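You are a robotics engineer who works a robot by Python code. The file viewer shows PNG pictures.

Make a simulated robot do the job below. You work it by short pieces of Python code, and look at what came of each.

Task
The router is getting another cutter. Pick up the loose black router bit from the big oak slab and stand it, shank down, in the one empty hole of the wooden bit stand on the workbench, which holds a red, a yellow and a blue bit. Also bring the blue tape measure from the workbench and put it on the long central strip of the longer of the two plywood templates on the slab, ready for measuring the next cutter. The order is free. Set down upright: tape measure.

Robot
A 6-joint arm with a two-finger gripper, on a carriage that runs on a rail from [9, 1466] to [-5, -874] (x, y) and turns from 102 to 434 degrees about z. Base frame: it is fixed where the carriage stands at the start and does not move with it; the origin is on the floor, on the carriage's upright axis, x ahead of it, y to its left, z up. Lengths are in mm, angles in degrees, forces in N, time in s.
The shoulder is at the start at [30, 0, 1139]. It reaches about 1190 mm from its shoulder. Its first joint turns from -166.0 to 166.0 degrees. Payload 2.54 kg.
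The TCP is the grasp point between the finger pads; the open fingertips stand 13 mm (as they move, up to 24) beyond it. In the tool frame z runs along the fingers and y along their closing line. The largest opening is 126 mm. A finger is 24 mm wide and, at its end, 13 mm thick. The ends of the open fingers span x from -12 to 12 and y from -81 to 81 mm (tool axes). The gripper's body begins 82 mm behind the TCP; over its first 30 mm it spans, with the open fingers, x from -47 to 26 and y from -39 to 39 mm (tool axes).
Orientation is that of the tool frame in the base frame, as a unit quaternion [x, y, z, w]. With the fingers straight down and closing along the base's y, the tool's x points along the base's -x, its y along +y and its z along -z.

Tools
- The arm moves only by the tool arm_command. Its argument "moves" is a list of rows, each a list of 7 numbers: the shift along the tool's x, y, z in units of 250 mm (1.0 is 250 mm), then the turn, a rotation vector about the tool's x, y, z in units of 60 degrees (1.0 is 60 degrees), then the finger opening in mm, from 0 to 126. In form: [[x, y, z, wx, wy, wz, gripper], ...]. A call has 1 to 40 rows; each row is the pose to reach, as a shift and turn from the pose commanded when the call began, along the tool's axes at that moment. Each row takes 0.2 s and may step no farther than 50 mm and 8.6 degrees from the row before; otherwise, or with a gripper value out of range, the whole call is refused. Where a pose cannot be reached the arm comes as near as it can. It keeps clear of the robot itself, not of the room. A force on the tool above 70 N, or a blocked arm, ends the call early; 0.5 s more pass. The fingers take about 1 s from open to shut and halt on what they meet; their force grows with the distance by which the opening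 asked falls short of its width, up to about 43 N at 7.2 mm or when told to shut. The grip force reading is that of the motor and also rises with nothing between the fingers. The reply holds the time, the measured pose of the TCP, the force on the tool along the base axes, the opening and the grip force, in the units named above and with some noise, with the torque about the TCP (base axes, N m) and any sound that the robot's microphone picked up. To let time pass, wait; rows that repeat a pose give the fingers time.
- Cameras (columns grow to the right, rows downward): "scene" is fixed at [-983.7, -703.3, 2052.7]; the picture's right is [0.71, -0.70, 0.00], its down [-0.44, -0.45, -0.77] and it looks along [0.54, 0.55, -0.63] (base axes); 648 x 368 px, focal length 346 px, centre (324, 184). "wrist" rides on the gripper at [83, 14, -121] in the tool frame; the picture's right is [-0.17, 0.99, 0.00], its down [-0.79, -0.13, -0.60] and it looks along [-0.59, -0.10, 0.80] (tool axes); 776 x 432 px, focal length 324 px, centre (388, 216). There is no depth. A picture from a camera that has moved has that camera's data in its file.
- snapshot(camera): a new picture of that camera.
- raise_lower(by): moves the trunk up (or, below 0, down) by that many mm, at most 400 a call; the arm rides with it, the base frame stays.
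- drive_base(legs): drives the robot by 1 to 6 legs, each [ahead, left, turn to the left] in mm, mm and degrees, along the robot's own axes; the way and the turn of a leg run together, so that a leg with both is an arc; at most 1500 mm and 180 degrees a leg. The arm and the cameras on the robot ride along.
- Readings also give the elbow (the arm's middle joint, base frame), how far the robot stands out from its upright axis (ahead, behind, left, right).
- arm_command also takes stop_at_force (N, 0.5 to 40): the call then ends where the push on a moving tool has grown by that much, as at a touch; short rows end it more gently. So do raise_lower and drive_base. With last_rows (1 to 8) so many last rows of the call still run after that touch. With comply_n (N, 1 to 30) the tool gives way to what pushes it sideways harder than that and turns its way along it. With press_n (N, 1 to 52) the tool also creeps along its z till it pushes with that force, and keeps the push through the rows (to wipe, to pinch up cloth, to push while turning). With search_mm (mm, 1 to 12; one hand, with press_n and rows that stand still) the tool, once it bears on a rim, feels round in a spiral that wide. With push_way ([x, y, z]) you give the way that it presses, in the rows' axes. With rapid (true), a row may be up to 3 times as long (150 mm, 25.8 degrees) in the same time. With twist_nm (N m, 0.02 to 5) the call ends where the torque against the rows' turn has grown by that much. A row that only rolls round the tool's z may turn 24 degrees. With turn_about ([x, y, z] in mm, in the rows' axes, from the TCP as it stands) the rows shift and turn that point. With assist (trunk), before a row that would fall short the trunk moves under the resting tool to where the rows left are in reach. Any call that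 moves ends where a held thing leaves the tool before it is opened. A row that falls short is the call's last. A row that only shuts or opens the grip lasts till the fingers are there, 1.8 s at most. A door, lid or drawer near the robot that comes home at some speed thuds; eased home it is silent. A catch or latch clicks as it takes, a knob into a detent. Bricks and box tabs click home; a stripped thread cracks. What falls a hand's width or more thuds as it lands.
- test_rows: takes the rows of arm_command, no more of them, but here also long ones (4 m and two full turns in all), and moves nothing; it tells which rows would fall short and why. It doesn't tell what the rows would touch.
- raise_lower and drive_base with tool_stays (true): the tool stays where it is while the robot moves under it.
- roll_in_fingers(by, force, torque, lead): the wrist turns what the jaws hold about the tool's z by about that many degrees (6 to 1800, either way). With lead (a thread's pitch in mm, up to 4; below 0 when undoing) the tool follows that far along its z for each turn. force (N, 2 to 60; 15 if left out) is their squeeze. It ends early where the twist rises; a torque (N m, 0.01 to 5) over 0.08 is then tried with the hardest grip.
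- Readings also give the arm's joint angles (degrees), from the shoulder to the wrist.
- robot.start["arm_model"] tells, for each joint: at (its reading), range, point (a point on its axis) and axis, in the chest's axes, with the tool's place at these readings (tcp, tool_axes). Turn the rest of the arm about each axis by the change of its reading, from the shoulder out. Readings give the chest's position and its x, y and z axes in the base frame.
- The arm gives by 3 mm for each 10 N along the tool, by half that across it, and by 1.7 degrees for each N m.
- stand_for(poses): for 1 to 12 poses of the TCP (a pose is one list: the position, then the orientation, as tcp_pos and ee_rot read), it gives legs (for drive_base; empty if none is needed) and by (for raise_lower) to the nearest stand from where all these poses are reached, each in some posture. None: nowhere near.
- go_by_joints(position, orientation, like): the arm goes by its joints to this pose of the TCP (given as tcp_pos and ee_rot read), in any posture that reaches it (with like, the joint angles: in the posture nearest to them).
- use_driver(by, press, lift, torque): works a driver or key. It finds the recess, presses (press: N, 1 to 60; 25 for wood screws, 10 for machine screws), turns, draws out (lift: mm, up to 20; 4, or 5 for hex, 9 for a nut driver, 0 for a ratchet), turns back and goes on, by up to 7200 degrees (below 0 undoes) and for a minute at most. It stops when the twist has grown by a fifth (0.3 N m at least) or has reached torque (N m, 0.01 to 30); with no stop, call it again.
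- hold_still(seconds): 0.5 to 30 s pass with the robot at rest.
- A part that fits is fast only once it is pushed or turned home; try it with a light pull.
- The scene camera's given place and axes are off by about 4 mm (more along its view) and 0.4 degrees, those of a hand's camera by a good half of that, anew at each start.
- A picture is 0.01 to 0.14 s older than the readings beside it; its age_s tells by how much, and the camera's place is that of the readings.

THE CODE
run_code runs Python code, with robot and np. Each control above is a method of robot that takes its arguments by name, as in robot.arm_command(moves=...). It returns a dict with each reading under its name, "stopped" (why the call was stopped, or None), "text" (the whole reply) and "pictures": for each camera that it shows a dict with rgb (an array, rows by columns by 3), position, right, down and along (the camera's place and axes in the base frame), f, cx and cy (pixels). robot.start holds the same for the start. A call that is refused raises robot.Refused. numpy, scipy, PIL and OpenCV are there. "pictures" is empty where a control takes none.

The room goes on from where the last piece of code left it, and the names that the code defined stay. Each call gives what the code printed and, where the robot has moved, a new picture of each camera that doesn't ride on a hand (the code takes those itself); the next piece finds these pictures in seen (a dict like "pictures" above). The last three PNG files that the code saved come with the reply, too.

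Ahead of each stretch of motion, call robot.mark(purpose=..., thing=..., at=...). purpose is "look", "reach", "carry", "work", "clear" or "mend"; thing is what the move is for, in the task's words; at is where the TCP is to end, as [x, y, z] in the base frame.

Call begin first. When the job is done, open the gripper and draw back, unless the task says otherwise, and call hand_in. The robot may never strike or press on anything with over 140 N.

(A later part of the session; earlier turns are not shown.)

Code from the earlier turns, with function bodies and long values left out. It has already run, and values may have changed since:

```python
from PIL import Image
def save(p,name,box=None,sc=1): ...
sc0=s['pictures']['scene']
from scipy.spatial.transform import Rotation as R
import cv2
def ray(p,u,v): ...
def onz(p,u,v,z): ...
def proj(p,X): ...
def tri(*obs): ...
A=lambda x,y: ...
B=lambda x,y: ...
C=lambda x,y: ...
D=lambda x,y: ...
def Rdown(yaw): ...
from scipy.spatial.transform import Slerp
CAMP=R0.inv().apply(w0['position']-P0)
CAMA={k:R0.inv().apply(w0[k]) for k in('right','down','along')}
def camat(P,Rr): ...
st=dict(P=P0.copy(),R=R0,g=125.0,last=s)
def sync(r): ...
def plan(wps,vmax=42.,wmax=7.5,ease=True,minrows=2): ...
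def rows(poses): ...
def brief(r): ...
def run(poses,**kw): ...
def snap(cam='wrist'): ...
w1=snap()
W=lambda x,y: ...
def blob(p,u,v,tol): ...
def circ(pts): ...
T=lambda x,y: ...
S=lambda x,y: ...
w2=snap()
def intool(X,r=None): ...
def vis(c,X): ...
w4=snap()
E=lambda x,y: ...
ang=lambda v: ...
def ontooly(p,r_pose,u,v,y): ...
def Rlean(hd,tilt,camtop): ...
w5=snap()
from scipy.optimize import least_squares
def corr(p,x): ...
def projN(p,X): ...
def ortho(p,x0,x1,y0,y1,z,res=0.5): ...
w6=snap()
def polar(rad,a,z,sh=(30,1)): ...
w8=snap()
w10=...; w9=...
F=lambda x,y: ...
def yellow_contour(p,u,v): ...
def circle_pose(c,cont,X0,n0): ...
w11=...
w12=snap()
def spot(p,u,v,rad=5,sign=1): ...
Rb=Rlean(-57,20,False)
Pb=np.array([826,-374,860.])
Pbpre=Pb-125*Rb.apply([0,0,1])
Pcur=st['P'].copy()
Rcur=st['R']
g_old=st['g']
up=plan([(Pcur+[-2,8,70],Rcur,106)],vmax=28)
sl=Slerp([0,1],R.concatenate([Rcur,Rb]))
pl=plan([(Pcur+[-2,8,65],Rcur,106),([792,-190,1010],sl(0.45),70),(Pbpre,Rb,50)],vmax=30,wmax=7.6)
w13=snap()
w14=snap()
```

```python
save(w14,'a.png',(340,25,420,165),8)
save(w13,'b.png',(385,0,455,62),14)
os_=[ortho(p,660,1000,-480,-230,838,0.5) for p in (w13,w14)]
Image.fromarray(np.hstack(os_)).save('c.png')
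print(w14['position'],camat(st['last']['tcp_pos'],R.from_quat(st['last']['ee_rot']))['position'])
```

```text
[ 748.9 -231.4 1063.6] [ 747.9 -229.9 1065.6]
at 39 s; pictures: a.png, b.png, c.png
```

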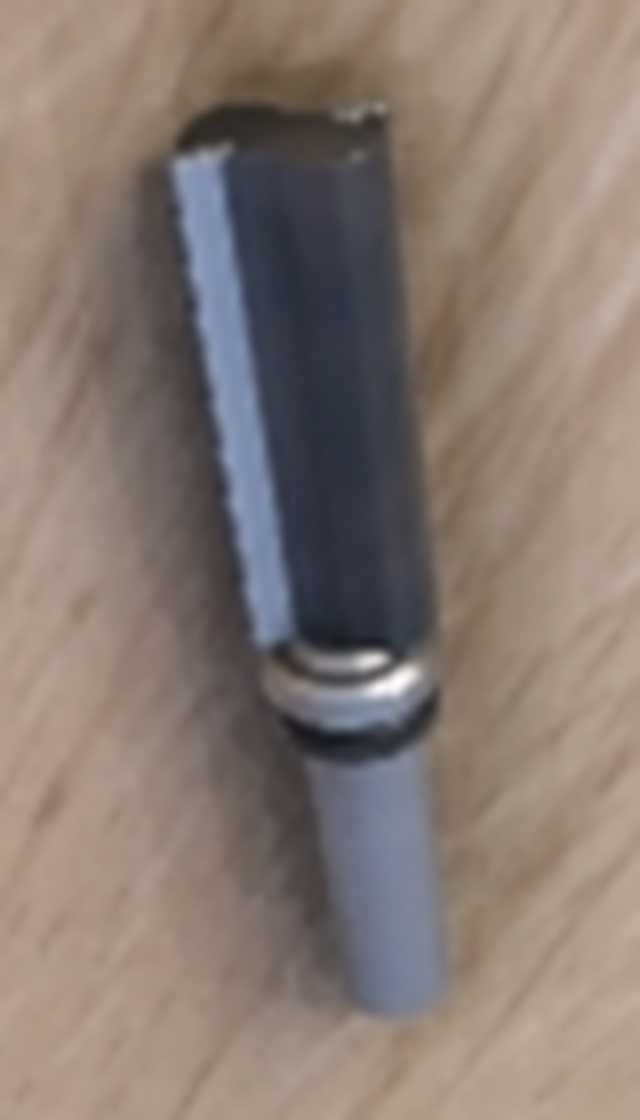

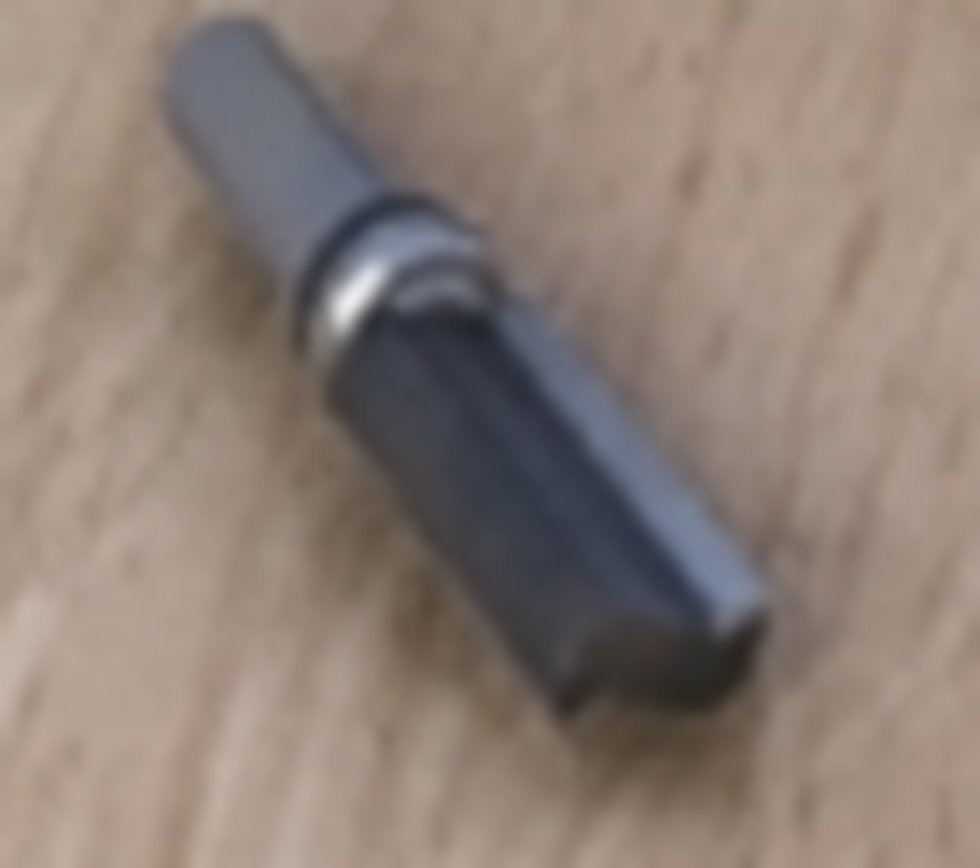

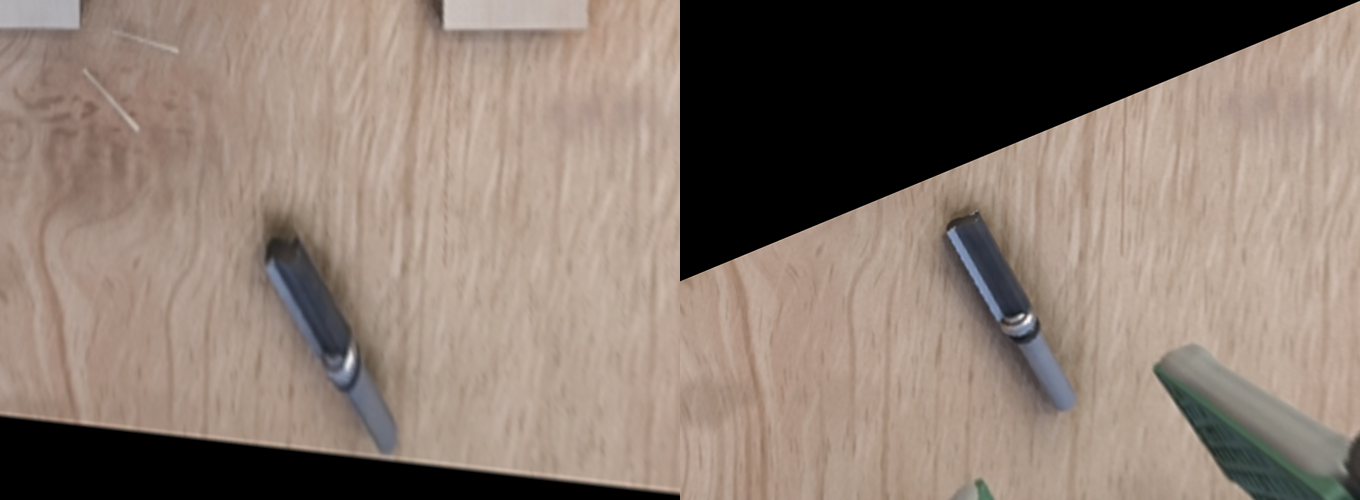

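```python
def snapavg(n=8,cam='wrist'):
    ps=[snap(cam) for _ in range(n)]
    q=dict(ps[-1]); q['rgb']=np.mean([np.asarray(p['rgb'],float) for p in ps],0).round().astype(np.uint8)
    q['position']=np.mean([p['position'] for p in ps],0)
    Rm=R.from_matrix([np.c_[p['right'],p['down'],p['along']] for p in ps]); M=Rm.mean().as_matrix()
    q.update(right=M[:,0],down=M[:,1],along=M[:,2])
    q['sd']=(np.std([p['position'] for p in ps],0),np.degrees((Rm*Rm.mean().inv()).as_rotvec().std(0)))
    Mc=np.c_[CAMA['right'],CAMA['down'],CAMA['along']]
    q['R']=R.from_matrix(M@np.linalg.inv(Mc)); q['P']=q['position']-q['R'].apply(CAMP)
    return q
np.set_printoptions(precision=2,suppress=True)
w14=snapavg(); print(w14['sd'],w14['P'],st['P'],np.degrees((w14['R']*st['R'].inv()).as_rotvec()),CAMP)
def hp(im):
    g=im.astype(np.float32).mean(2); return cv2.GaussianBlur(g,(0,0),1.2)-cv2.GaussianBlur(g,(0,0),8)
def shift(p,q,x,y,z,half=30,res=0.5,m=12):
    a=hp(ortho(p,x-half,x+half,y-half,y+half,z,res)); b=hp(ortho(q,x-half-m,x+half+m,y-half-m,y+half+m,z,res))
    c=cv2.matchTemplate(b,a,cv2.TM_CCOEFF_NORMED); _,mx,_,loc=cv2.minMaxLoc(c)
    return (loc[0]*res-m,-(loc[1]*res-m),round(mx,2))
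for z in (832,836,840):
    print(z,[shift(w13,w14,x,y,z) for x,y in [(745,-395),(880,-350),(940,-300),(940,-360)]])
```

```text
(array([0., 0., 0.]), array([0., 0., 0.])) [ 803.45 -340.4   978.97] [ 802.72 -338.14  977.46] [-0.04  0.05 -0.2 ] [  84.9   13.1 -121. ]
832 [(1.0, 12.0, 0.93), (-1.0, 11.0, 0.95), (-3.0, -4.5, 0.39), (-2.0, 11.0, 0.93)]
836 [(1.0, 8.5, 0.94), (-1.0, 7.5, 0.94), (-2.5, -1.0, 0.56), (-2.5, 7.0, 0.93)]
840 [(1.0, 5.0, 0.94), (-1.5, 4.0, 0.94), (-2.5, 0.5, 0.78), (-3.0, 3.5, 0.91)]
at 39 s; pictures: none, as the robot has not moved
```

```python
CAMP=np.array([83.,14.,-121.])
gm=np.zeros((432,776),np.uint8)
cv2.fillPoly(gm,[np.array([(160,432),(195,360),(235,352),(200,250),(250,170),(290,115),(430,110),(530,135),(590,200),(565,325),(580,330),(630,432)])],1)
gm_small=np.zeros((432,776),np.uint8)
cv2.fillPoly(gm_small,[np.array([(160,432),(195,360),(235,352),(200,250),(250,165),(345,155),(355,200),(320,330),(470,325),(400,150),(530,135),(590,200),(565,325),(580,330),(630,432)])],1)
def okpatch(p,m,x,y,z,half):
    Q=np.array([[x+a*half,y+b*half,z] for a in(-1,0,1) for b in(-1,0,1)],float)
    if ((Q-p['position'])@p['along']<20).any(): return False
    uv=projN(p,Q)
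    if (uv<1).any() or (uv[:,0]>774).any() or (uv[:,1]>430).any(): return False
    return not m[uv[:,1].astype(int),uv[:,0].astype(int)].any()
def match(p,q,x,y,z,half=20,res=0.5,m=10):
    a=hp(ortho(p,x-half,x+half,y-half,y+half,z,res)); b=hp(ortho(q,x-half-m,x+half+m,y-half-m,y+half+m,z,res))
    c=cv2.matchTemplate(b,a,cv2.TM_CCOEFF_NORMED); _,mx,_,(i,j)=cv2.minMaxLoc(c)
    if mx<0.8 or min(i,j)<4 or max(i,j)>c.shape[0]-5: return None
    H=-np.array([[c[j,i+3]+c[j,i-3]-2*mx,(c[j+3,i+3]+c[j-3,i-3]-c[j+3,i-3]-c[j-3,i+3])/4],[0,c[j+3,i]+c[j-3,i]-2*mx]]);H[1,0]=H[0,1]
    if np.linalg.eigvalsh(H)[0]<0.03: return None
    di=(c[j,i+1]-c[j,i-1])/2/(2*mx-c[j,i+1]-c[j,i-1]); dj=(c[j+1,i]-c[j-1,i])/2/(2*mx-c[j+1,i]-c[j-1,i])
    return proj(p,[x,y,z]),proj(q,[x+(i+di)*res-m,y-((j+dj)*res-m),z])
pics=dict(w1=(w1,gm_small),w2=(w2,gm),w4=(w4,gm_small),w5=(w5,gm_small),w6=(w6,gm),w8=(w8,gm),w9=(w9,gm),w10=(w10,gm),w11=(w11,gm),w12=(w12,gm),w13=(w13,gm),w14=(w14,gm_small))
import itertools
obs=[]
groups=[(0,880,['w1','w2','w4','w5','w6','w8','w9'],[(x,y) for x in range(-920,-590,25) for y in range(370,630,25) if not(x>-660 and y<490) and not(x<-820 and y<490)]),
        (1,839,['w10','w11','w12','w13','w14'],[(x,y) for x in range(610,1070,25) for y in range(-460,-260,25) if not(760<x<895 and y<-305)]),
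        (2,851,['w10','w11','w12','w13'],[(910,-200),(1050,-116),(668,-190),(620,-75)])]
for gi,z,names,pts in groups:
    for a,b in itertools.combinations(names,2):
        n=0
        for x,y in pts:
            if okpatch(*pics[a],x,y,z,20) and okpatch(*pics[b],x,y,z,22):
                m_=match(pics[a][0],pics[b][0],x,y,z,half=20 if gi<2 else 12)
                if m_: obs.append((gi,a,b,*m_)); n+=1
        if n: print(gi,a,b,n,end='; ')
def onzN(p,uv,z):
    d=p['along']+np.outer((uv[:,0]-p['cx'])/p['f'],p['right'])+np.outer((uv[:,1]-p['cy'])/p['f'],p['down'])
    return p['position']+d*((z-p['position'][2])/d[:,2])[:,None]
def fit(obs,free=()):
    keys=sorted({o[:3] for o in obs}); G={k:(np.array([o[3] for o in obs if o[:3]==k]),np.array([o[4] for o in obs if o[:3]==k])) for k in keys}
    def res(x,show=False):
        cams={n:corr(p,x[:6]) for n,(p,_) in pics.items()}
        for i,n in enumerate(free): cams[n]=corr(cams[n],x[9+6*i:15+6*i])
        out=[]
        for k in keys:
            e=(onzN(cams[k[1]],G[k][0],x[6+k[0]])-onzN(cams[k[2]],G[k][1],x[6+k[0]]))[:,:2]
            if show: print(k,len(e),np.median(e,0),e.std(0))
            out.append(e.ravel()/0.5/np.sqrt(max(1,len(e)/4)))
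        out+= [x[:3]/2.0,x[3:6]/0.25]+[x[9+6*i:15+6*i]/[3,3,3,1,1,1] for i in range(len(free))]
        return np.concatenate(out)
    sol=least_squares(res,np.r_[np.zeros(6),880,839,851,np.zeros(6*len(free))],loss='soft_l1'); res(sol.x,True)
    return sol.x,np.sqrt(np.diag(np.linalg.inv(sol.jac.T@sol.jac)))
print();x,sd=fit(obs,free=('w4',));print(x,sd)
```

```text
0 w1 w2 13; 0 w1 w4 2; 0 w1 w5 26; 0 w1 w6 13; 0 w1 w8 23; 0 w2 w5 8; 0 w2 w6 5; 0 w2 w8 6; 0 w4 w5 8; 0 w4 w6 8; 0 w4 w8 10; 0 w5 w6 24; 0 w5 w8 35; 0 w6 w8 27; 1 w11 w12 24; 1 w11 w13 51; 1 w11 w14 22; 1 w12 w13 27; 1 w12 w14 13; 1 w13 w14 30; 2 w11 w12 1; 2 w11 w13 1; 2 w12 w13 1; 
(0, 'w1', 'w2') 13 [ 0.07 -1.6 ] [0.5  0.48]
(0, 'w1', 'w4') 2 [ 1.46 -1.14] [0.3  0.15]
(0, 'w1', 'w5') 26 [-0.73 -0.69] [1.19 0.64]
(0, 'w1', 'w6') 13 [-1.    0.11] [1.14 0.82]
(0, 'w1', 'w8') 23 [ 3.15 -0.57] [1.59 0.52]
(0, 'w2', 'w5') 8 [-0.89  1.07] [1.3  0.56]
(0, 'w2', 'w6') 5 [-0.68  1.22] [0.63 0.61]
(0, 'w2', 'w8') 6 [2.8  0.61] [0.48 0.36]
(0, 'w4', 'w5') 8 [-1.63 -0.42] [1.75 0.79]
(0, 'w4', 'w6') 8 [0.17 0.24] [1.57 0.71]
(0, 'w4', 'w8') 10 [ 3.93 -0.07] [1.55 0.6 ]
(0, 'w5', 'w6') 24 [-0.6   1.28] [0.8  0.39]
(0, 'w5', 'w8') 35 [3.18 0.31] [1.27 0.4 ]
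(0, 'w6', 'w8') 27 [ 4.07 -1.01] [1.63 0.68]
(1, 'w11', 'w12') 24 [-2.57  3.52] [1.22 0.35]
(1, 'w11', 'w13') 51 [-2.01  3.98] [1.35 0.62]
(1, 'w11', 'w14') 22 [-2.2   3.43] [0.65 0.84]
(1, 'w12', 'w13') 27 [0.48 0.19] [0.21 0.26]
(1, 'w12', 'w14') 13 [ 1.13 -1.06] [0.31 0.33]
(1, 'w13', 'w14') 30 [ 0.63 -0.87] [0.43 0.65]
(2, 'w11', 'w12') 1 [-3.36  1.67] [0. 0.]
(2, 'w11', 'w13') 1 [-3.16  2.15] [0. 0.]
(2, 'w12', 'w13') 1 [0.17 0.5 ] [0. 0.]
[ -0.27  -0.12  -2.75  -0.62  -0.51   0.72 880.47 833.51 850.94  -9.91
   7.5   -0.91   1.33   1.59  -0.11] [0.35 0.51 0.28 0.06 0.07 0.06 0.43 0.36 1.1  3.29 3.07 2.48 0.45 0.44
 0.23]
at 39 s; pictures: none, as the robot has not moved
```

```python
def fit2(obs,sp=0.8,sr=0.15):
    names=sorted({o[1] for o in obs}|{o[2] for o in obs})
    keys=sorted({o[:3] for o in obs}); G={k:(np.array([o[3] for o in obs if o[:3]==k]),np.array([o[4] for o in obs if o[:3]==k])) for k in keys}
    def res(x,show=False):
        cams={n:corr(corr(pics[n][0],x[:6]),x[9+6*i:15+6*i]) for i,n in enumerate(names)}
        out=[]
        for k in keys:
            e=(onzN(cams[k[1]],G[k][0],x[6+k[0]])-onzN(cams[k[2]],G[k][1],x[6+k[0]]))[:,:2]
            if show: print(k[1:],np.round(np.sqrt((e**2).mean()),2),end=' ')
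            out.append(e.ravel()/0.4)
        out+= [x[:3]/2.0,x[3:6]/0.25]+[x[9+6*i:15+6*i]/np.array([sp]*3+[sr]*3)/(5 if n=='w4' else 1) for i,n in enumerate(names)]
        return np.concatenate(out)
    sol=least_squares(res,np.r_[np.zeros(6),880,839,851,np.zeros(6*len(names))],loss='soft_l1'); res(sol.x,True); print()
    for i,n in enumerate(names): print(n,sol.x[9+6*i:15+6*i])
    return sol.x[:9],np.sqrt(np.diag(np.linalg.inv(sol.jac.T@sol.jac)))[:9]
x,sd=fit2(obs);print(x,sd)
for p,top,bot in [(w12,W(602,264),W(627,264)),(w12,W(146,252),W(182,253)),(w13,(493/1.5,266/1.5),(510/1.5,267/1.5))]:
    Tp=onz(p,*top,852); o,d=ray(p,*bot); t=(Tp[0]-o[0])/d[0]; print(Tp,o+t*d)
G14=lambda x,y:(340+x/8,25+y/8); G13=lambda x,y:(385+x/14,y/14)
print(tri((w14,*G14(175,160)),(w13,*G13(765,605))),tri((w14,*G14(385,108)),(w13,*G13(563,715))))
for z in (845,849):
    a,b=onz(w14,*G14(280,135),z),onz(w14,*G14(402,995),z); print(a,b,ang(b-a),np.linalg.norm(b-a),'bearing',onz(w14,*G14(350,680),z),np.linalg.norm(onz(w14,*G14(262,685),z)-onz(w14,*G14(438,675),z)),'shank',np.linalg.norm(onz(w14,*G14(328,880),z)-onz(w14,*G14(440,865),z)))
```

```text
('w1', 'w2') 0.38 ('w1', 'w4') 0.51 ('w1', 'w5') 0.59 ('w1', 'w6') 0.82 ('w1', 'w8') 0.56 ('w2', 'w5') 0.41 ('w2', 'w6') 0.41 ('w2', 'w8') 0.4 ('w4', 'w5') 0.62 ('w4', 'w6') 1.11 ('w4', 'w8') 0.84 ('w5', 'w6') 0.38 ('w5', 'w8') 0.38 ('w6', 'w8') 1.05 ('w11', 'w12') 0.15 ('w11', 'w13') 0.14 ('w11', 'w14') 0.18 ('w12', 'w13') 0.16 ('w12', 'w14') 0.12 ('w13', 'w14') 0.2 ('w11', 'w12') 0.08 ('w11', 'w13') 0.08 ('w12', 'w13') 0.01 
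w1 [-0.2  -0.26  0.82  0.04 -0.3  -0.14]
w11 [-0.15 -0.62 -0.25  0.09 -0.01  0.04]
w12 [ 1.1   0.22  0.5   0.01 -0.01  0.05]
w13 [-0.13  0.21 -0.1  -0.18  0.05  0.04]
w14 [ 0.44  0.05 -0.06 -0.02  0.07 -0.03]
w2 [-0.29  0.04 -0.51 -0.11 -0.02  0.21]
w4 [-1.23 -0.26  0.83  0.24  0.38 -0.59]
w5 [ 0.05 -0.02  2.5  -0.01  0.   -0.13]
w6 [-0.45  2.79 -3.44 -0.01  0.09  0.13]
w8 [-0.07 -0.41  0.11  0.09 -0.1  -0.03]
[ -1.25   0.94   4.21  -0.06  -0.19   0.27 884.09 830.91 843.33] [0.47 1.11 2.14 0.07 0.1  0.12 1.79 2.   2.2 ]
[ 874.08 -149.58  852.  ] [ 874.08 -163.49  836.93]
[1088.11 -150.2   852.  ] [1088.11 -159.7   841.41]
[ 873.88 -152.54  852.  ] [ 873.88 -168.58  828.17]
(array([ 790.01, -337.35,  855.01]), [0.0, 0.0]) (array([ 805.04, -328.49,  852.18]), [0.2, 0.2])
[ 799.45 -337.14  845.  ] [ 849.93 -424.76  845.  ] -60.0 101.12020490089103 bearing [ 826.79 -386.08  845.  ] 18.002926311829857 shank 12.487444535258973
[ 798.52 -335.21  849.  ] [ 848.08 -421.22  849.  ] -60.0 99.26988093198179 bearing [ 825.36 -383.25  849.  ] 17.673504055437704 shank 12.258946007623742
at 39 s; pictures: none, as the robot has not moved
```

```python
db=np.array([np.cos(np.radians(-60)),np.sin(np.radians(-60)),0]); Rb=Rlean(-60,17,False)
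tipc=np.array([799.5,-337.2,0])
Pb=tipc+29*db+[0,0,864]
Ph=Pb-38*Rb.apply([0,0,1])
robot.mark(purpose='reach',thing='black router bit',at=[float(v) for v in Pb])
r=run(plan([(Ph,Rb,44)],vmax=25))
w15=snap(); save(w15,'a.png',None,2); save(w15,'b.png',(330,70,440,250),6)
```

```text
{'stopped': None, 'time_s': 40.4, 'tcp_pos': [807.7, -353.3, 901.6], 'ee_rot': [0.494, 0.856, -0.076, 0.13], 'force': [-1.0, 0.9, 0.6], 'moment': [-0.01, 0.0, 0.01], 'opening': 43.2, 'gripper_force': 0.1, 'joint angles': [-127.3, 62.2, 0.0, 122.2, -11.5, 77.2, 42.2], 'robot x, y, heading': [-2.1, -0.7, -146.5]}
at 40 s; pictures: scene, a.png, b.png
```

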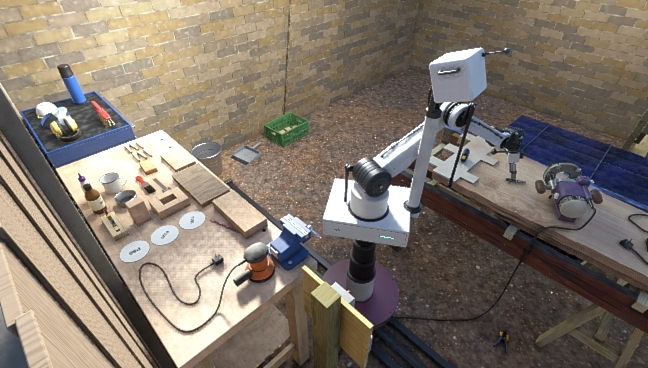

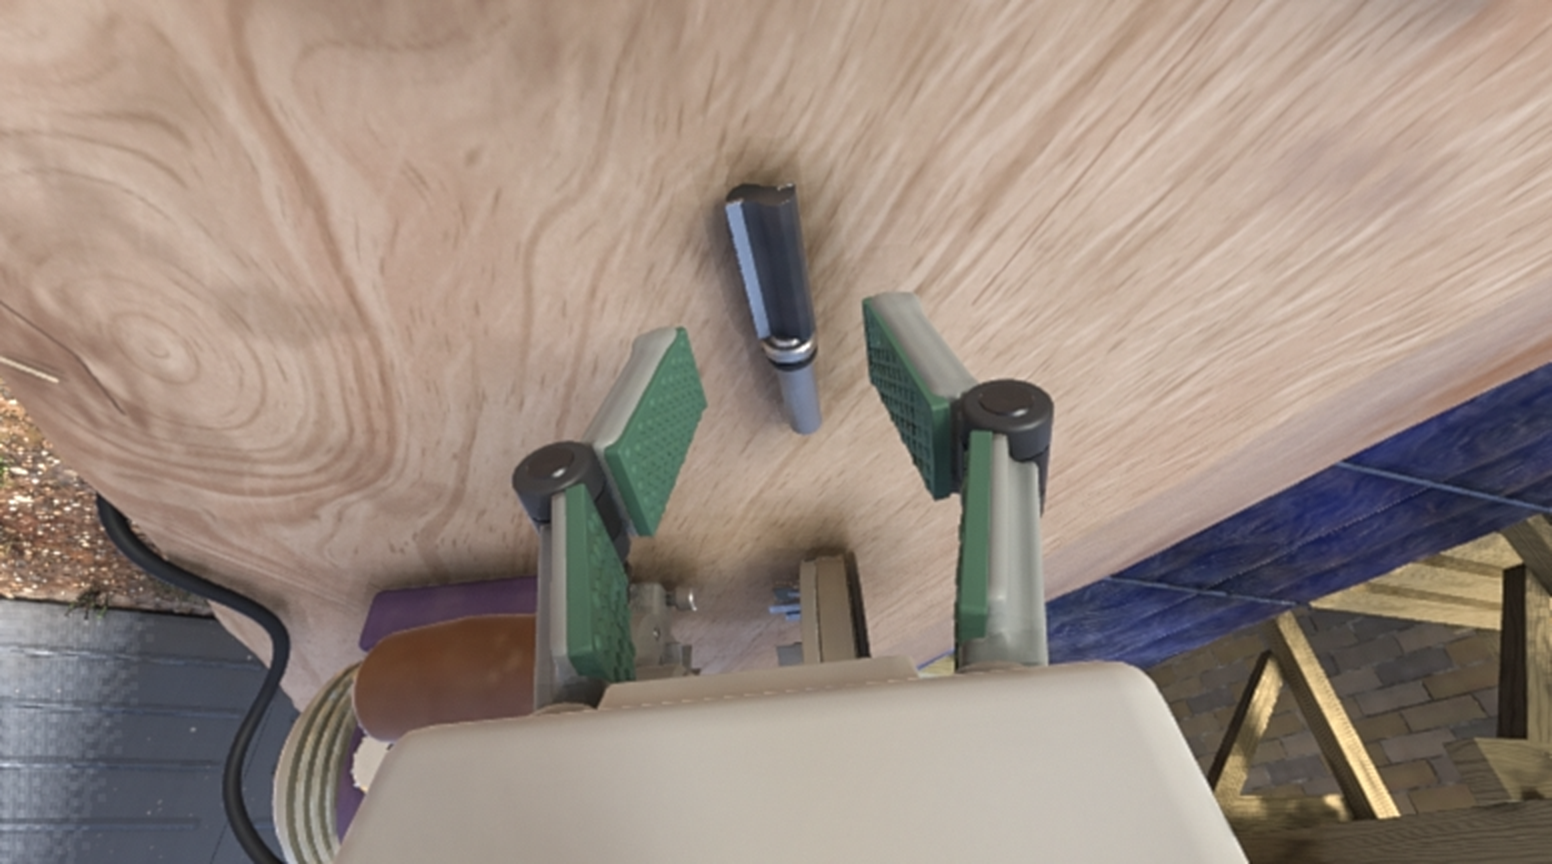

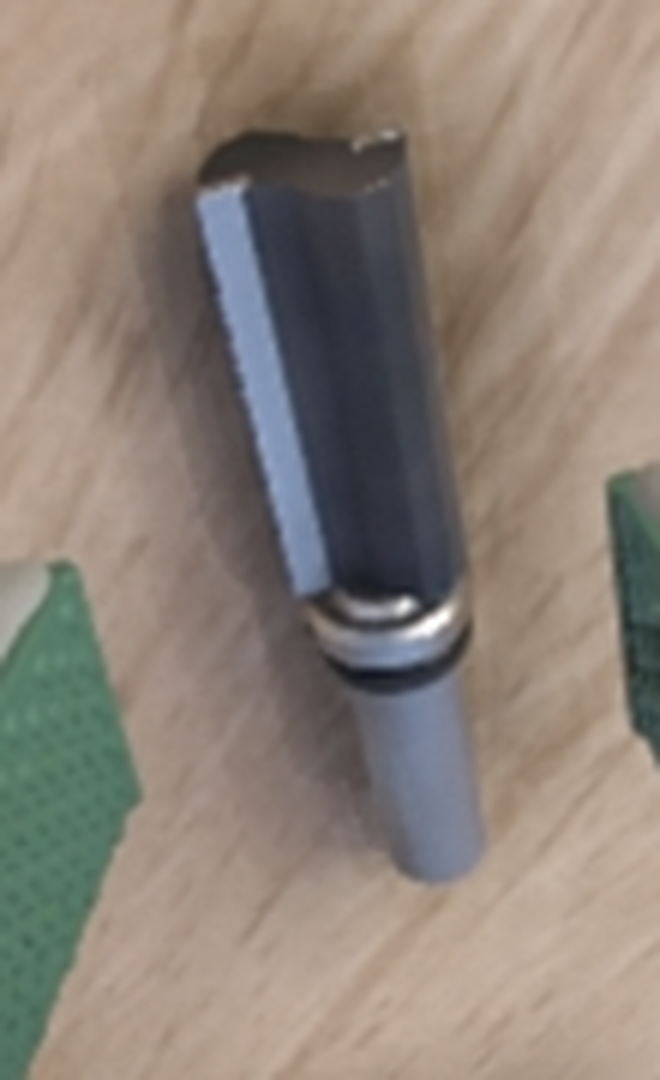

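```python
def pose_of(p):
    M=np.c_[p['right'],p['down'],p['along']]; Mc=np.c_[CAMA['right'],CAMA['down'],CAMA['along']]
    Rr=R.from_matrix(M@np.linalg.inv(Mc)); return p['position']-Rr.apply(CAMP),Rr
c0=camat(np.zeros(3),R.identity())
P15,R15=pose_of(w15); print(P15,st['P'],np.degrees((R15*st['R'].inv()).as_rotvec()))
G15=lambda x,y:(330+x/6,70+y/6)
for n,a,b in [('blade L',G14(175,160),G15(199,197)),('blade R',G14(385,108),G15(402,134)),('blade L low',G14(293,640),G15(329,587)),('collar',G14(365,762),G15(400,692)),('tip',G14(402,1016),G15(437,882))]:
    X,e=tri((w14,*a),(w15,*b)); print(n,X,e,R15.inv().apply(X-P15))
for z in (832,836,840):
    print(z,[shift(w14,w15,x,y,z,half=22) for x,y in [(745,-385),(720,-410),(870,-340),(900,-370),(940,-330)]])
Ipose=(np.zeros(3),R.identity())
print('pads',[ontooly(c0,Ipose,*q,-21.8) for q in [G15(75,566),G15(141,797),W(652,532),W(617,452)]],[ontooly(c0,Ipose,*q,21.8) for q in [G15(610,484),G15(632,735),W(934,496),W(934,407)]])
```

```text
[ 807.51 -353.88  902.8 ] [ 808.44 -352.69  900.34] [-0.25  0.02 -0.  ]
blade L [ 789.93 -336.09  857.52] [0.4, 0.4] [36.51 -6.22 36.11]
blade R [ 804.32 -327.27  854.69] [0.1, 0.1] [37.76 10.66 38.64]
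blade L low [ 817.05 -378.02  853.09] [0.1, 0.1] [-9.82 -3.68 55.09]
collar [ 827.21 -384.75  858.83] [0.1, 0.1] [-21.94   1.73  52.82]
tip [ 846.08 -418.19  855.83] [0.2, 0.2] [-57.73   1.37  67.04]
832 [(0.0, -2.5, 0.98), (-0.5, -3.0, 0.9), (1.5, -1.5, 0.98), (2.0, -0.5, 0.6), (2.0, -1.5, 0.97)]
836 [(0.5, -1.5, 0.99), (0.0, -2.0, 0.92), (1.0, -0.5, 0.98), (1.0, -0.0, 0.42), (1.0, -1.0, 0.98)]
840 [(1.0, -0.5, 0.97), (1.0, -1.0, 0.94), (0.5, -0.0, 0.94), (0.0, -0.0, 0.32), (0.0, -0.5, 0.98)]
pads [array([ 10.16, -21.8 ,  27.73]), array([-14.21, -21.8 ,  28.07]), array([  4.14, -21.8 , -38.48]), array([ 23.58, -21.8 , -39.6 ])] [array([24.8 , 21.8 , -2.25]), array([ 3.35, 21.8 ,  0.13]), array([ 39.8 ,  21.8 , -75.61]), array([ 51.03,  21.8 , -76.95])]
at 40 s; pictures: none, as the robot has not moved
```

```python
XC=np.array([-1.4,0.3,1.6,0,0,0])   # camera mount correction from the pads
def plane(p,a,b):
    n=np.cross(ray(p,*a)[1],ray(p,*b)[1]); return n/np.linalg.norm(n)
n13=plane(w13,G13(217,67),G13(664,657)); n14=plane(w14,G14(280,134),G14(401,997)); n15=plane(w15,G15(300,165),G15(437,850))
for n in (n14,n15):
    d=np.cross(n13,n); d/=np.linalg.norm(d); d*=np.sign(d@db); print(ang(d),np.degrees(np.arcsin(d[2])))
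print('tip',tri((w13,*G13(222,75)),(w14,*G14(401,997)),(w15,*G15(437,850))),'end',tri((w13,*G13(664,657)),(w14,*G14(280,134)),(w15,*G15(300,165))))
k=corr(w15,XC)
for z in (847.5,):
    a,b=onz(k,*G15(300,165),z),onz(k,*G15(437,850),z); print(a,b,ang(b-a),np.linalg.norm(b-a),R15.inv().apply(a-P15),R15.inv().apply(b-P15))
print('pads',[ontooly(corr(c0,XC),Ipose,*q,-21.8) for q in [G15(75,566),G15(141,797)]],[ontooly(corr(c0,XC),Ipose,*q,21.8) for q in [G15(610,484),G15(632,735)]])
```

```text
-60.1 0.26774239810736317
-60.3 0.03458591382517232
tip (array([ 845.66, -416.66,  853.78]), [0.8, 0.5, 1.3]) end (array([ 797.59, -332.79,  854.02]), [0.0, 0.3, 0.3])
[ 798.59 -338.3   847.5 ] [ 847.11 -423.23  847.5 ] -60.3 97.80815054201084 [33.5   0.21 47.52] [-59.93  -0.24  76.45]
pads [array([ 12.43, -21.8 ,  22.27]), array([-10.87, -21.8 ,  22.6 ])] [array([12.07, 21.8 , 22.9 ]), array([-13.72,  21.8 ,  25.76])]
at 40 s; pictures: none, as the robot has not moved
```

```python
Pb=st['P']+8.5*db; Pb[2]=863.5
robot.mark(purpose='reach',thing='black router bit',at=[float(v) for v in Pb])
P_=st['P'].copy()
fr=[0.15,0.3,0.45,0.58,0.7,0.8,0.87,0.93,0.97,1.0]
r=run([(P_+(Pb-P_)*f,Rb,40.) for f in fr],stop_at_force=4)
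w16=snap(); save(w16,'a.png',None,2); print(pose_of(w16)[0])
```

```text
{'stopped': None, 'time_s': 42.8, 'tcp_pos': [814.1, -360.6, 867.0], 'ee_rot': [0.494, 0.856, -0.076, 0.13], 'force': [-0.3, 0.6, -0.6], 'moment': [0.0, -0.02, 0.03], 'opening': 38.5, 'gripper_force': 0.0, 'joint angles': [-127.0, 66.0, 0.0, 123.7, -11.5, 77.1, 41.9], 'robot x, y, heading': [-2.1, -0.7, -146.5]}
[ 811.43 -359.71  866.1 ]
at 43 s; pictures: scene, a.png
```

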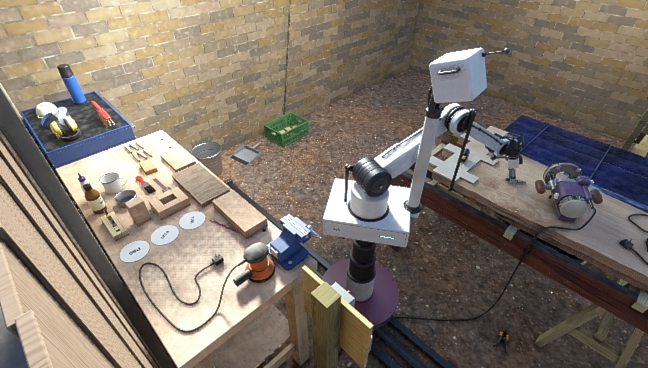

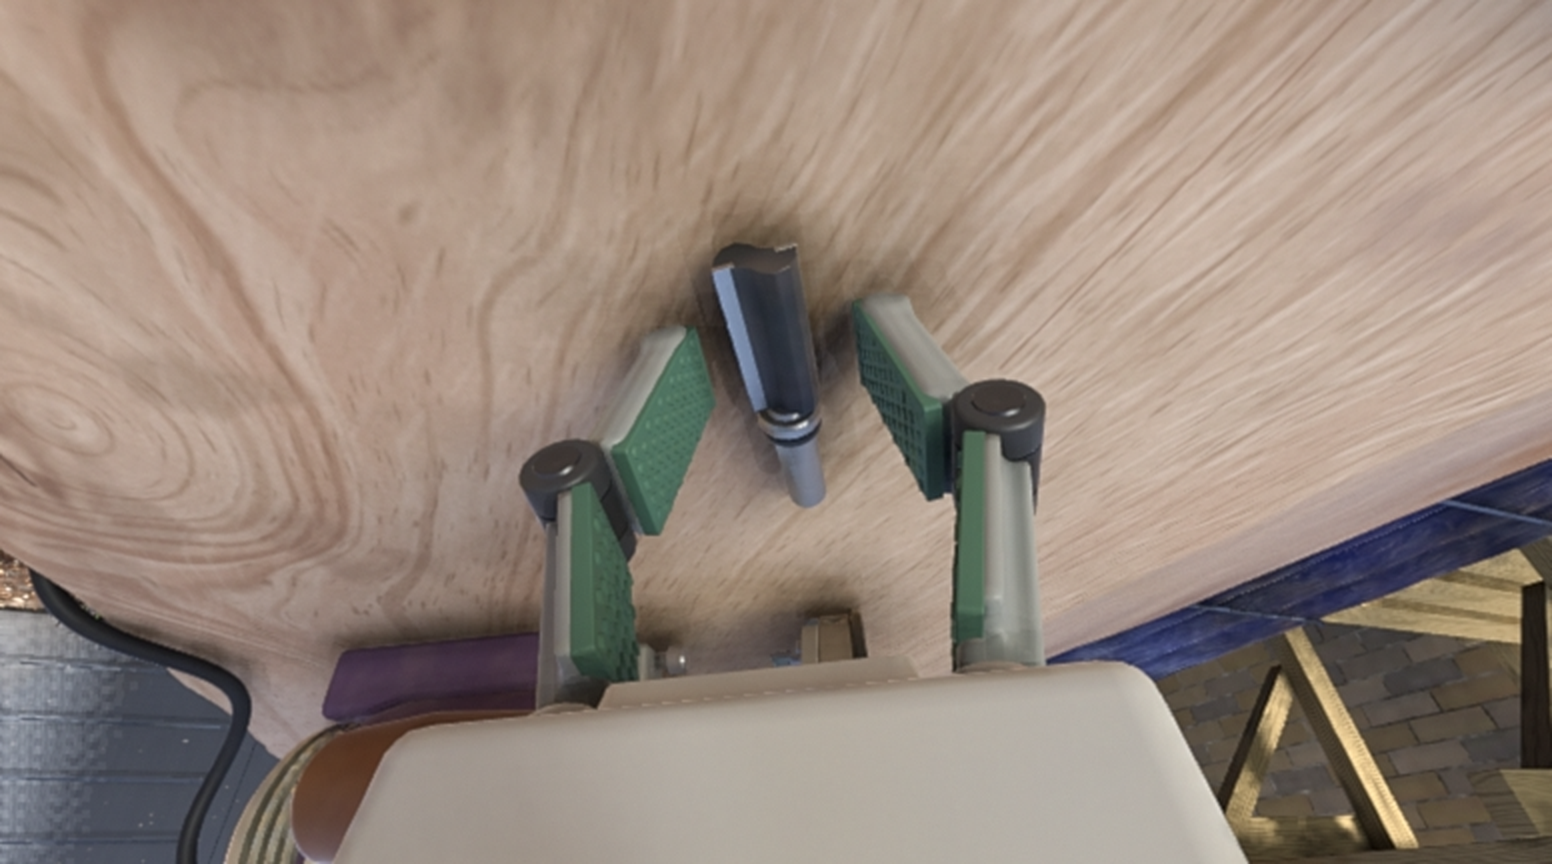

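```python
P16,R16=pose_of(w16)
k14,k15,k16=[corr(p,XC) for p in (w14,w15,w16)]
save(w16,'a.png',(330,105,440,265),6)
G16=lambda x,y:(330+x/6,105+y/6)
for n,a,b,c in [('blade L',G14(175,160),G15(199,197),W(713,271)),('blade R',G14(385,108),G15(402,134),W(796,244)),('collar',G14(365,762),G15(400,692),W(795,447)),('tip',G14(402,1016),G15(437,882),W(810,507))]:
    X,e=tri((k14,*a),(k15,*b),(k16,*c)); print(n,X,e,R16.inv().apply(X-P16))
for z in (832,836,840):
    print(z,[shift(k14,k16,x,y,z,half=18) for x,y in [(745,-385),(720,-410),(870,-340),(900,-370),(940,-330)]])
print('pad corners',[P16+R16.apply([x,0,22.8]) for x in (12,-12)])
```

```text
blade L [ 791.25 -344.58  844.87] [0.5, 1.2, 0.9] [28.44 -9.86 13.45]
blade R [ 808.12 -337.57  837.12] [0.6, 1.2, 0.7] [28.46  8.28 21.5 ]
collar [ 829.07 -392.12  851.53] [0.4, 0.9, 0.5] [-30.92  -0.87  24.83]
tip [ 848.16 -425.69  849.47] [0.5, 0.8, 0.5] [-67.21  -1.1   38.23]
832 [(-1.5, -0.5, 0.95), (-2.0, -1.0, 0.9), (0.0, 0.5, 0.96), (0.0, 2.0, 0.19), (0.0, -0.0, 0.97)]
836 [(-0.5, 1.0, 0.96), (-0.5, 1.0, 0.95), (-1.5, 1.5, 0.97), (-2.0, 2.5, 0.13), (-2.0, 1.5, 0.97)]
840 [(0.0, 2.5, 0.97), (0.5, 3.0, 0.94), (-2.5, 3.5, 0.9), (-2.0, -12.0, 0.14), (-4.5, 2.5, 0.96)]
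pad corners [array([ 809.01, -355.66,  840.77]), array([ 820.48, -375.51,  847.87])]
at 43 s; pictures: a.png
```

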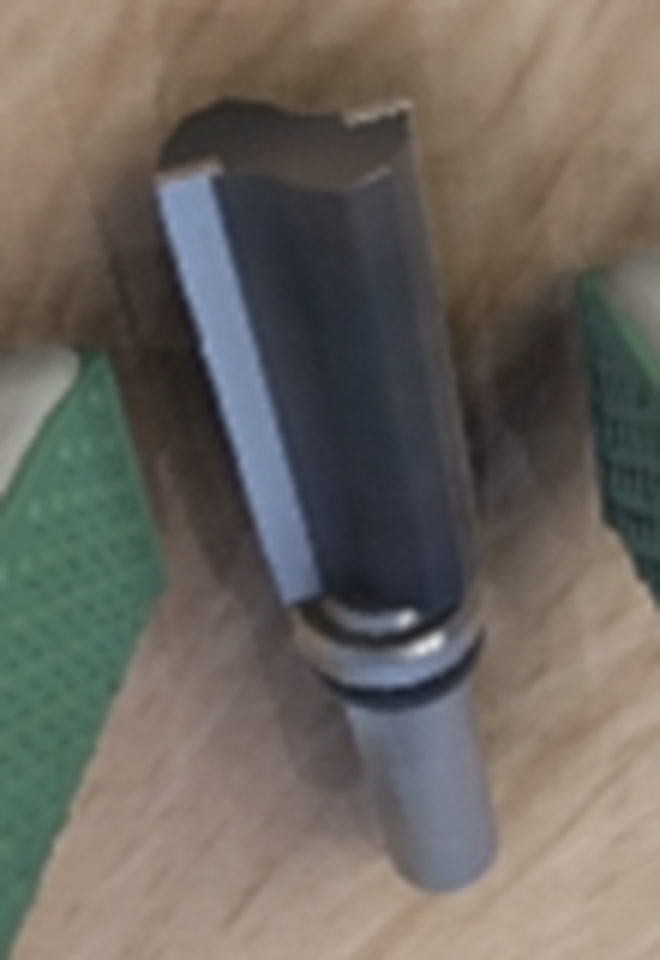

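```python
P_=st['P'].copy()
r=run([(P_+[0,0,-d],Rb,40.) for d in (1.5,3,4.5,6,7.5,9,10.5,12,13.5)],stop_at_force=2.5)
w17=snap(); save(w17,'a.png',None,2); print(pose_of(w17)[0])
```

```text
time_s: 44.0
tcp_pos: [813.8, -360.4, 864.9]
ee_rot: [0.494, 0.856, -0.075, 0.13]
force: [0.3, -0.3, 0.8]
moment: [-0.03, 0.01, 0.04]
opening: 39.0
gripper_force: 0.0
joint angles: [-127.0, 66.2, 0.0, 123.8, -11.4, 77.1, 41.9]
elbow: [361.7, -153.8, 1320.7]
joints allow a turn about the tool's z of: [130.0, -210.0]
trunk travel left (down, up): [-359.0, 131.0]
robot x, y, heading: [-2.1, -0.7, -146.5]
stands out: [725.0, 1056.0, 988.0, 1479.0]
chest position: [-0.6, 0.6, 1139.3]
chest axes: [[-0.8326, -0.5538, 0.0], [0.5538, -0.8326, 0.0], [0.0, 0.0, 1.0]]
stopped in row 4: the force on the tool changed by as much as was asked; the commanded pose now lies on the row's line, as far along as the tool got
[ 812.88 -359.79  864.79]
at 44 s; pictures: scene, a.png
```

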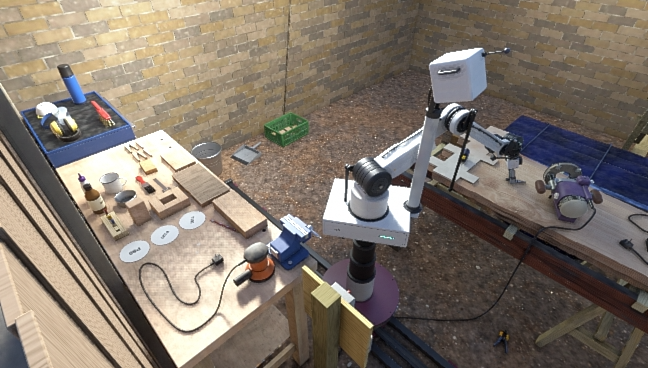

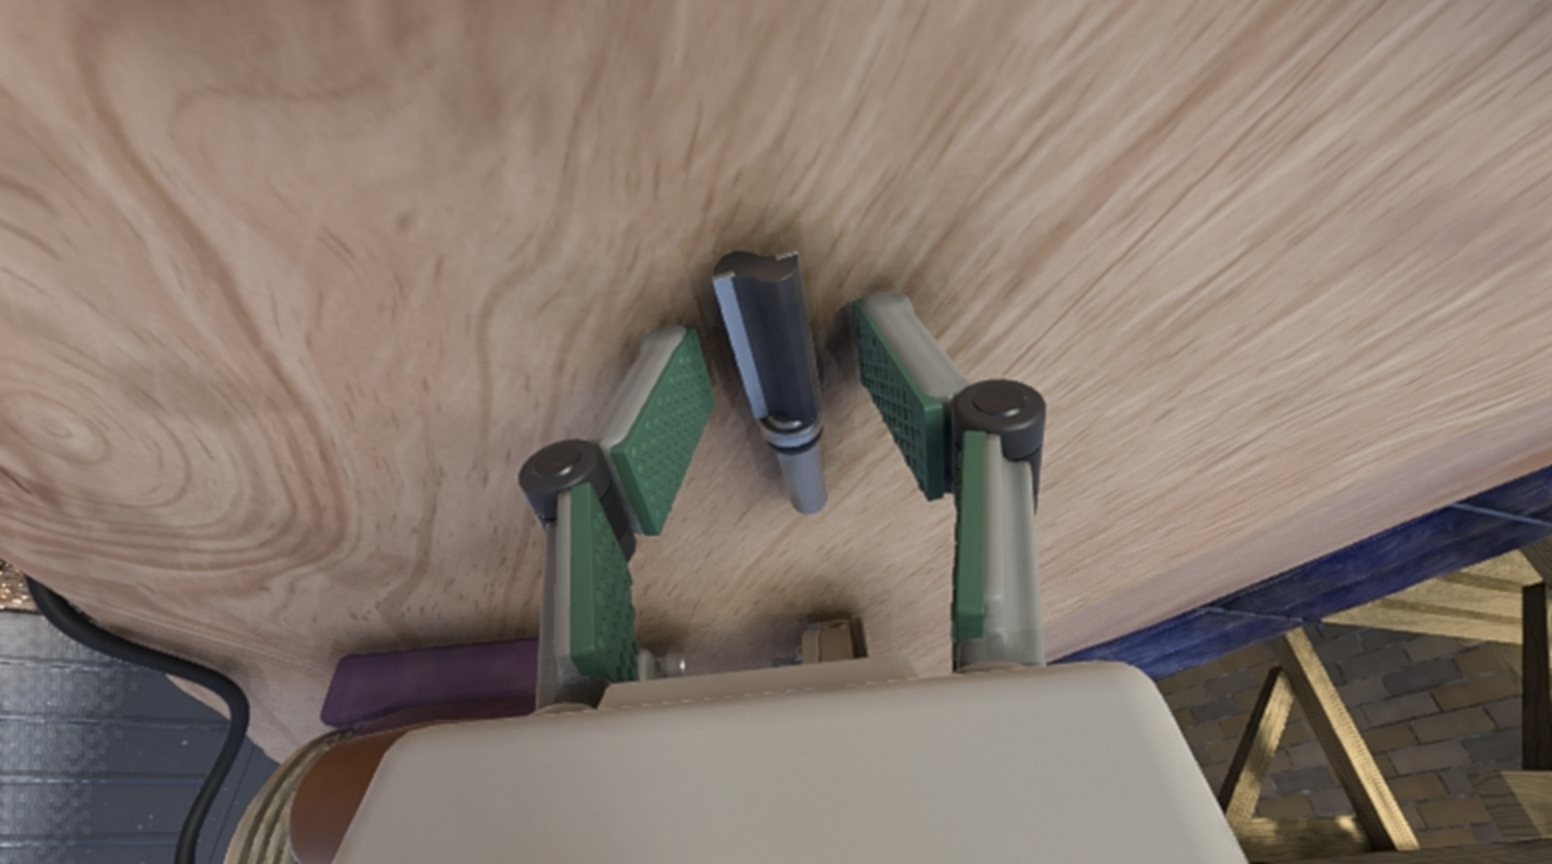

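```python
P17,R17=pose_of(w17)
P_=st['P']+[0,0,1.1]
r=run([(P_,st['R'],40.),(P_,st['R'],0.)])
w18=snap(); save(w18,'a.png',None,2); save(w18,'b.png',(330,105,440,265),6); print(pose_of(w18)[0])
```

```text
{'stopped': None, 'time_s': 44.9, 'tcp_pos': [812.1, -360.9, 864.4], 'ee_rot': [0.494, 0.856, -0.075, 0.13], 'force': [0.3, -0.3, 0.2], 'moment': [0.02, 0.04, 0.01], 'opening': 17.5, 'gripper_force': 42.7, 'joint angles': [-127.0, 66.2, 0.0, 123.8, -11.4, 77.1, 41.8], 'robot x, y, heading': [-2.1, -0.7, -146.5]}
[ 812.44 -360.15  864.87]
at 45 s; pictures: scene, a.png, b.png
```

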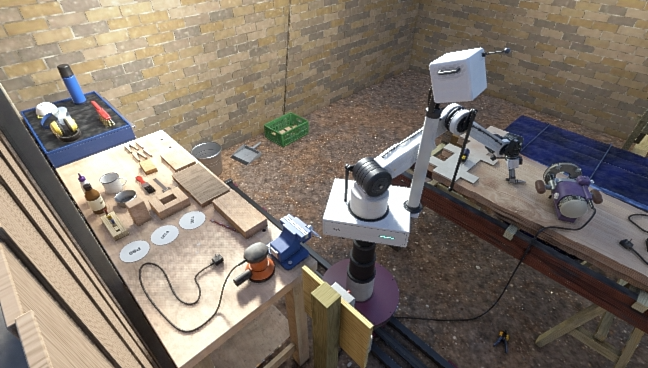

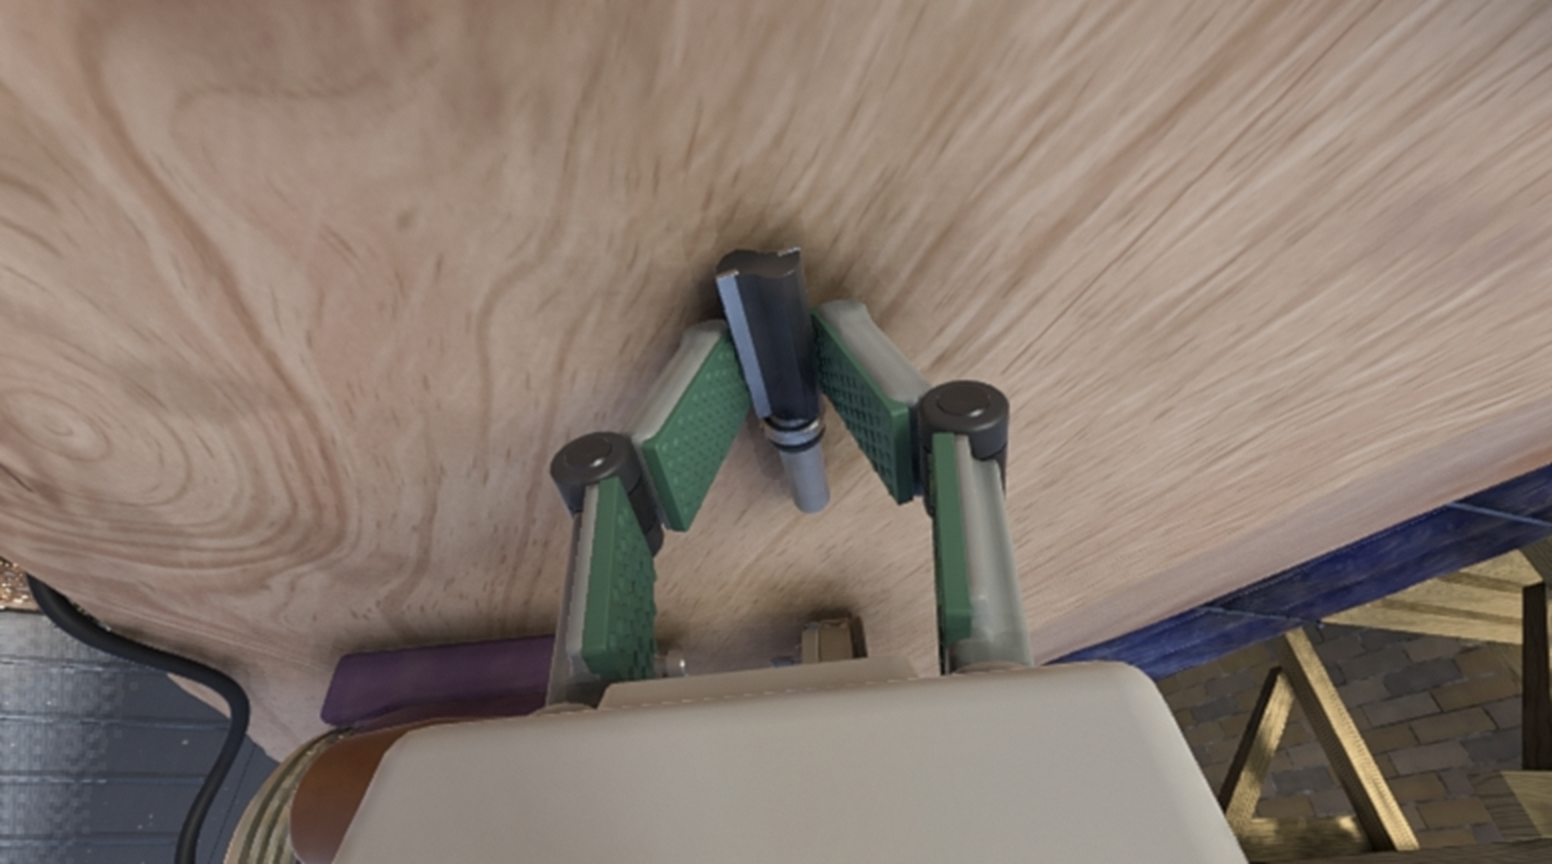

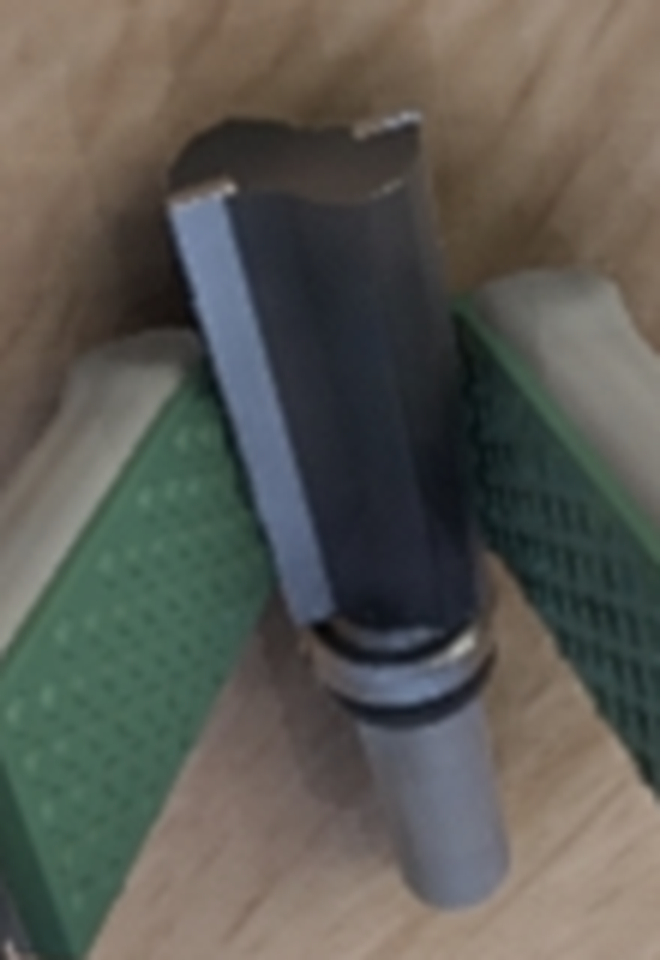

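```python
P18,R18=pose_of(w18); k18=corr(w18,XC)
tipw=onz(k18,*G16(456,873),849); endw=onz(k18,*G16(297,160),849)
tipT=R18.inv().apply(tipw-P18); endT=R18.inv().apply(endw-P18); print(tipT,endT,np.linalg.norm(tipT-endT))
save(w9,'a.png',(120,220,260,380),7)
H4=lambda x,y:(540+x/8,230+y/8); H1=lambda x,y:(660+x/6,130+y/6); V=lambda x,y:(x/1.5,y/1.5)
k1,k4,k9=[corr(p,XC) for p in (w1,w4,w9)]
print('hole',tri((k1,*H1(603,412)),(k4,*H4(448,347)),(k9,*V(241,494)),(sc0,*D(280,405))))
print('corner',tri((k1,*H1(427,358)),(k4,*H4(327,251)),(sc0,*D(350,405))))
print('blue top',tri((k4,*H4(480,650)),(k9,*V(214,441)),(sc0,*D(212,305))))
print('block',[onz(k9,*V(*q),1005) for q in [(268,409),(264,362),(343,338)]],onz(k9,*V(342,474),880))
print('wall/bench edge',[onz(k4,*W(*q),880) for q in [(1545,45),(1260,560)]])
Rs=Rlean(110,73,True)
print(robot.stand_for(poses=[[-888,675,960,*map(float,Rs.as_quat())],[-888,675,1100,*map(float,Rs.as_quat())]])['text'])
```

```text
[-61.61   0.06  35.67] [31.94  0.5   6.73] 97.92334705424989
hole (array([-891.32,  697.97,  911.38]), [5.4, 3.6, 2.7, 2.5])
corner (array([-867.85,  678.15,  906.42]), [4.5, 4.5, 5.0])
blue top (array([-893.08,  740.26,  945.45]), [3.9, 3.0, 2.3])
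block [array([-809.69,  687.32, 1005.  ]), array([-816.38,  742.24, 1005.  ]), array([-751.33,  734.14, 1005.  ])] [-818.53  702.26  880.  ]
wall/bench edge [array([-967.85,  398.31,  880.  ]), array([-971.66,  748.62,  880.  ])]
legs: [[-211.5, -313.9, 0.0]]
by: 0.0
at 45 s; pictures: scene, a.png
```

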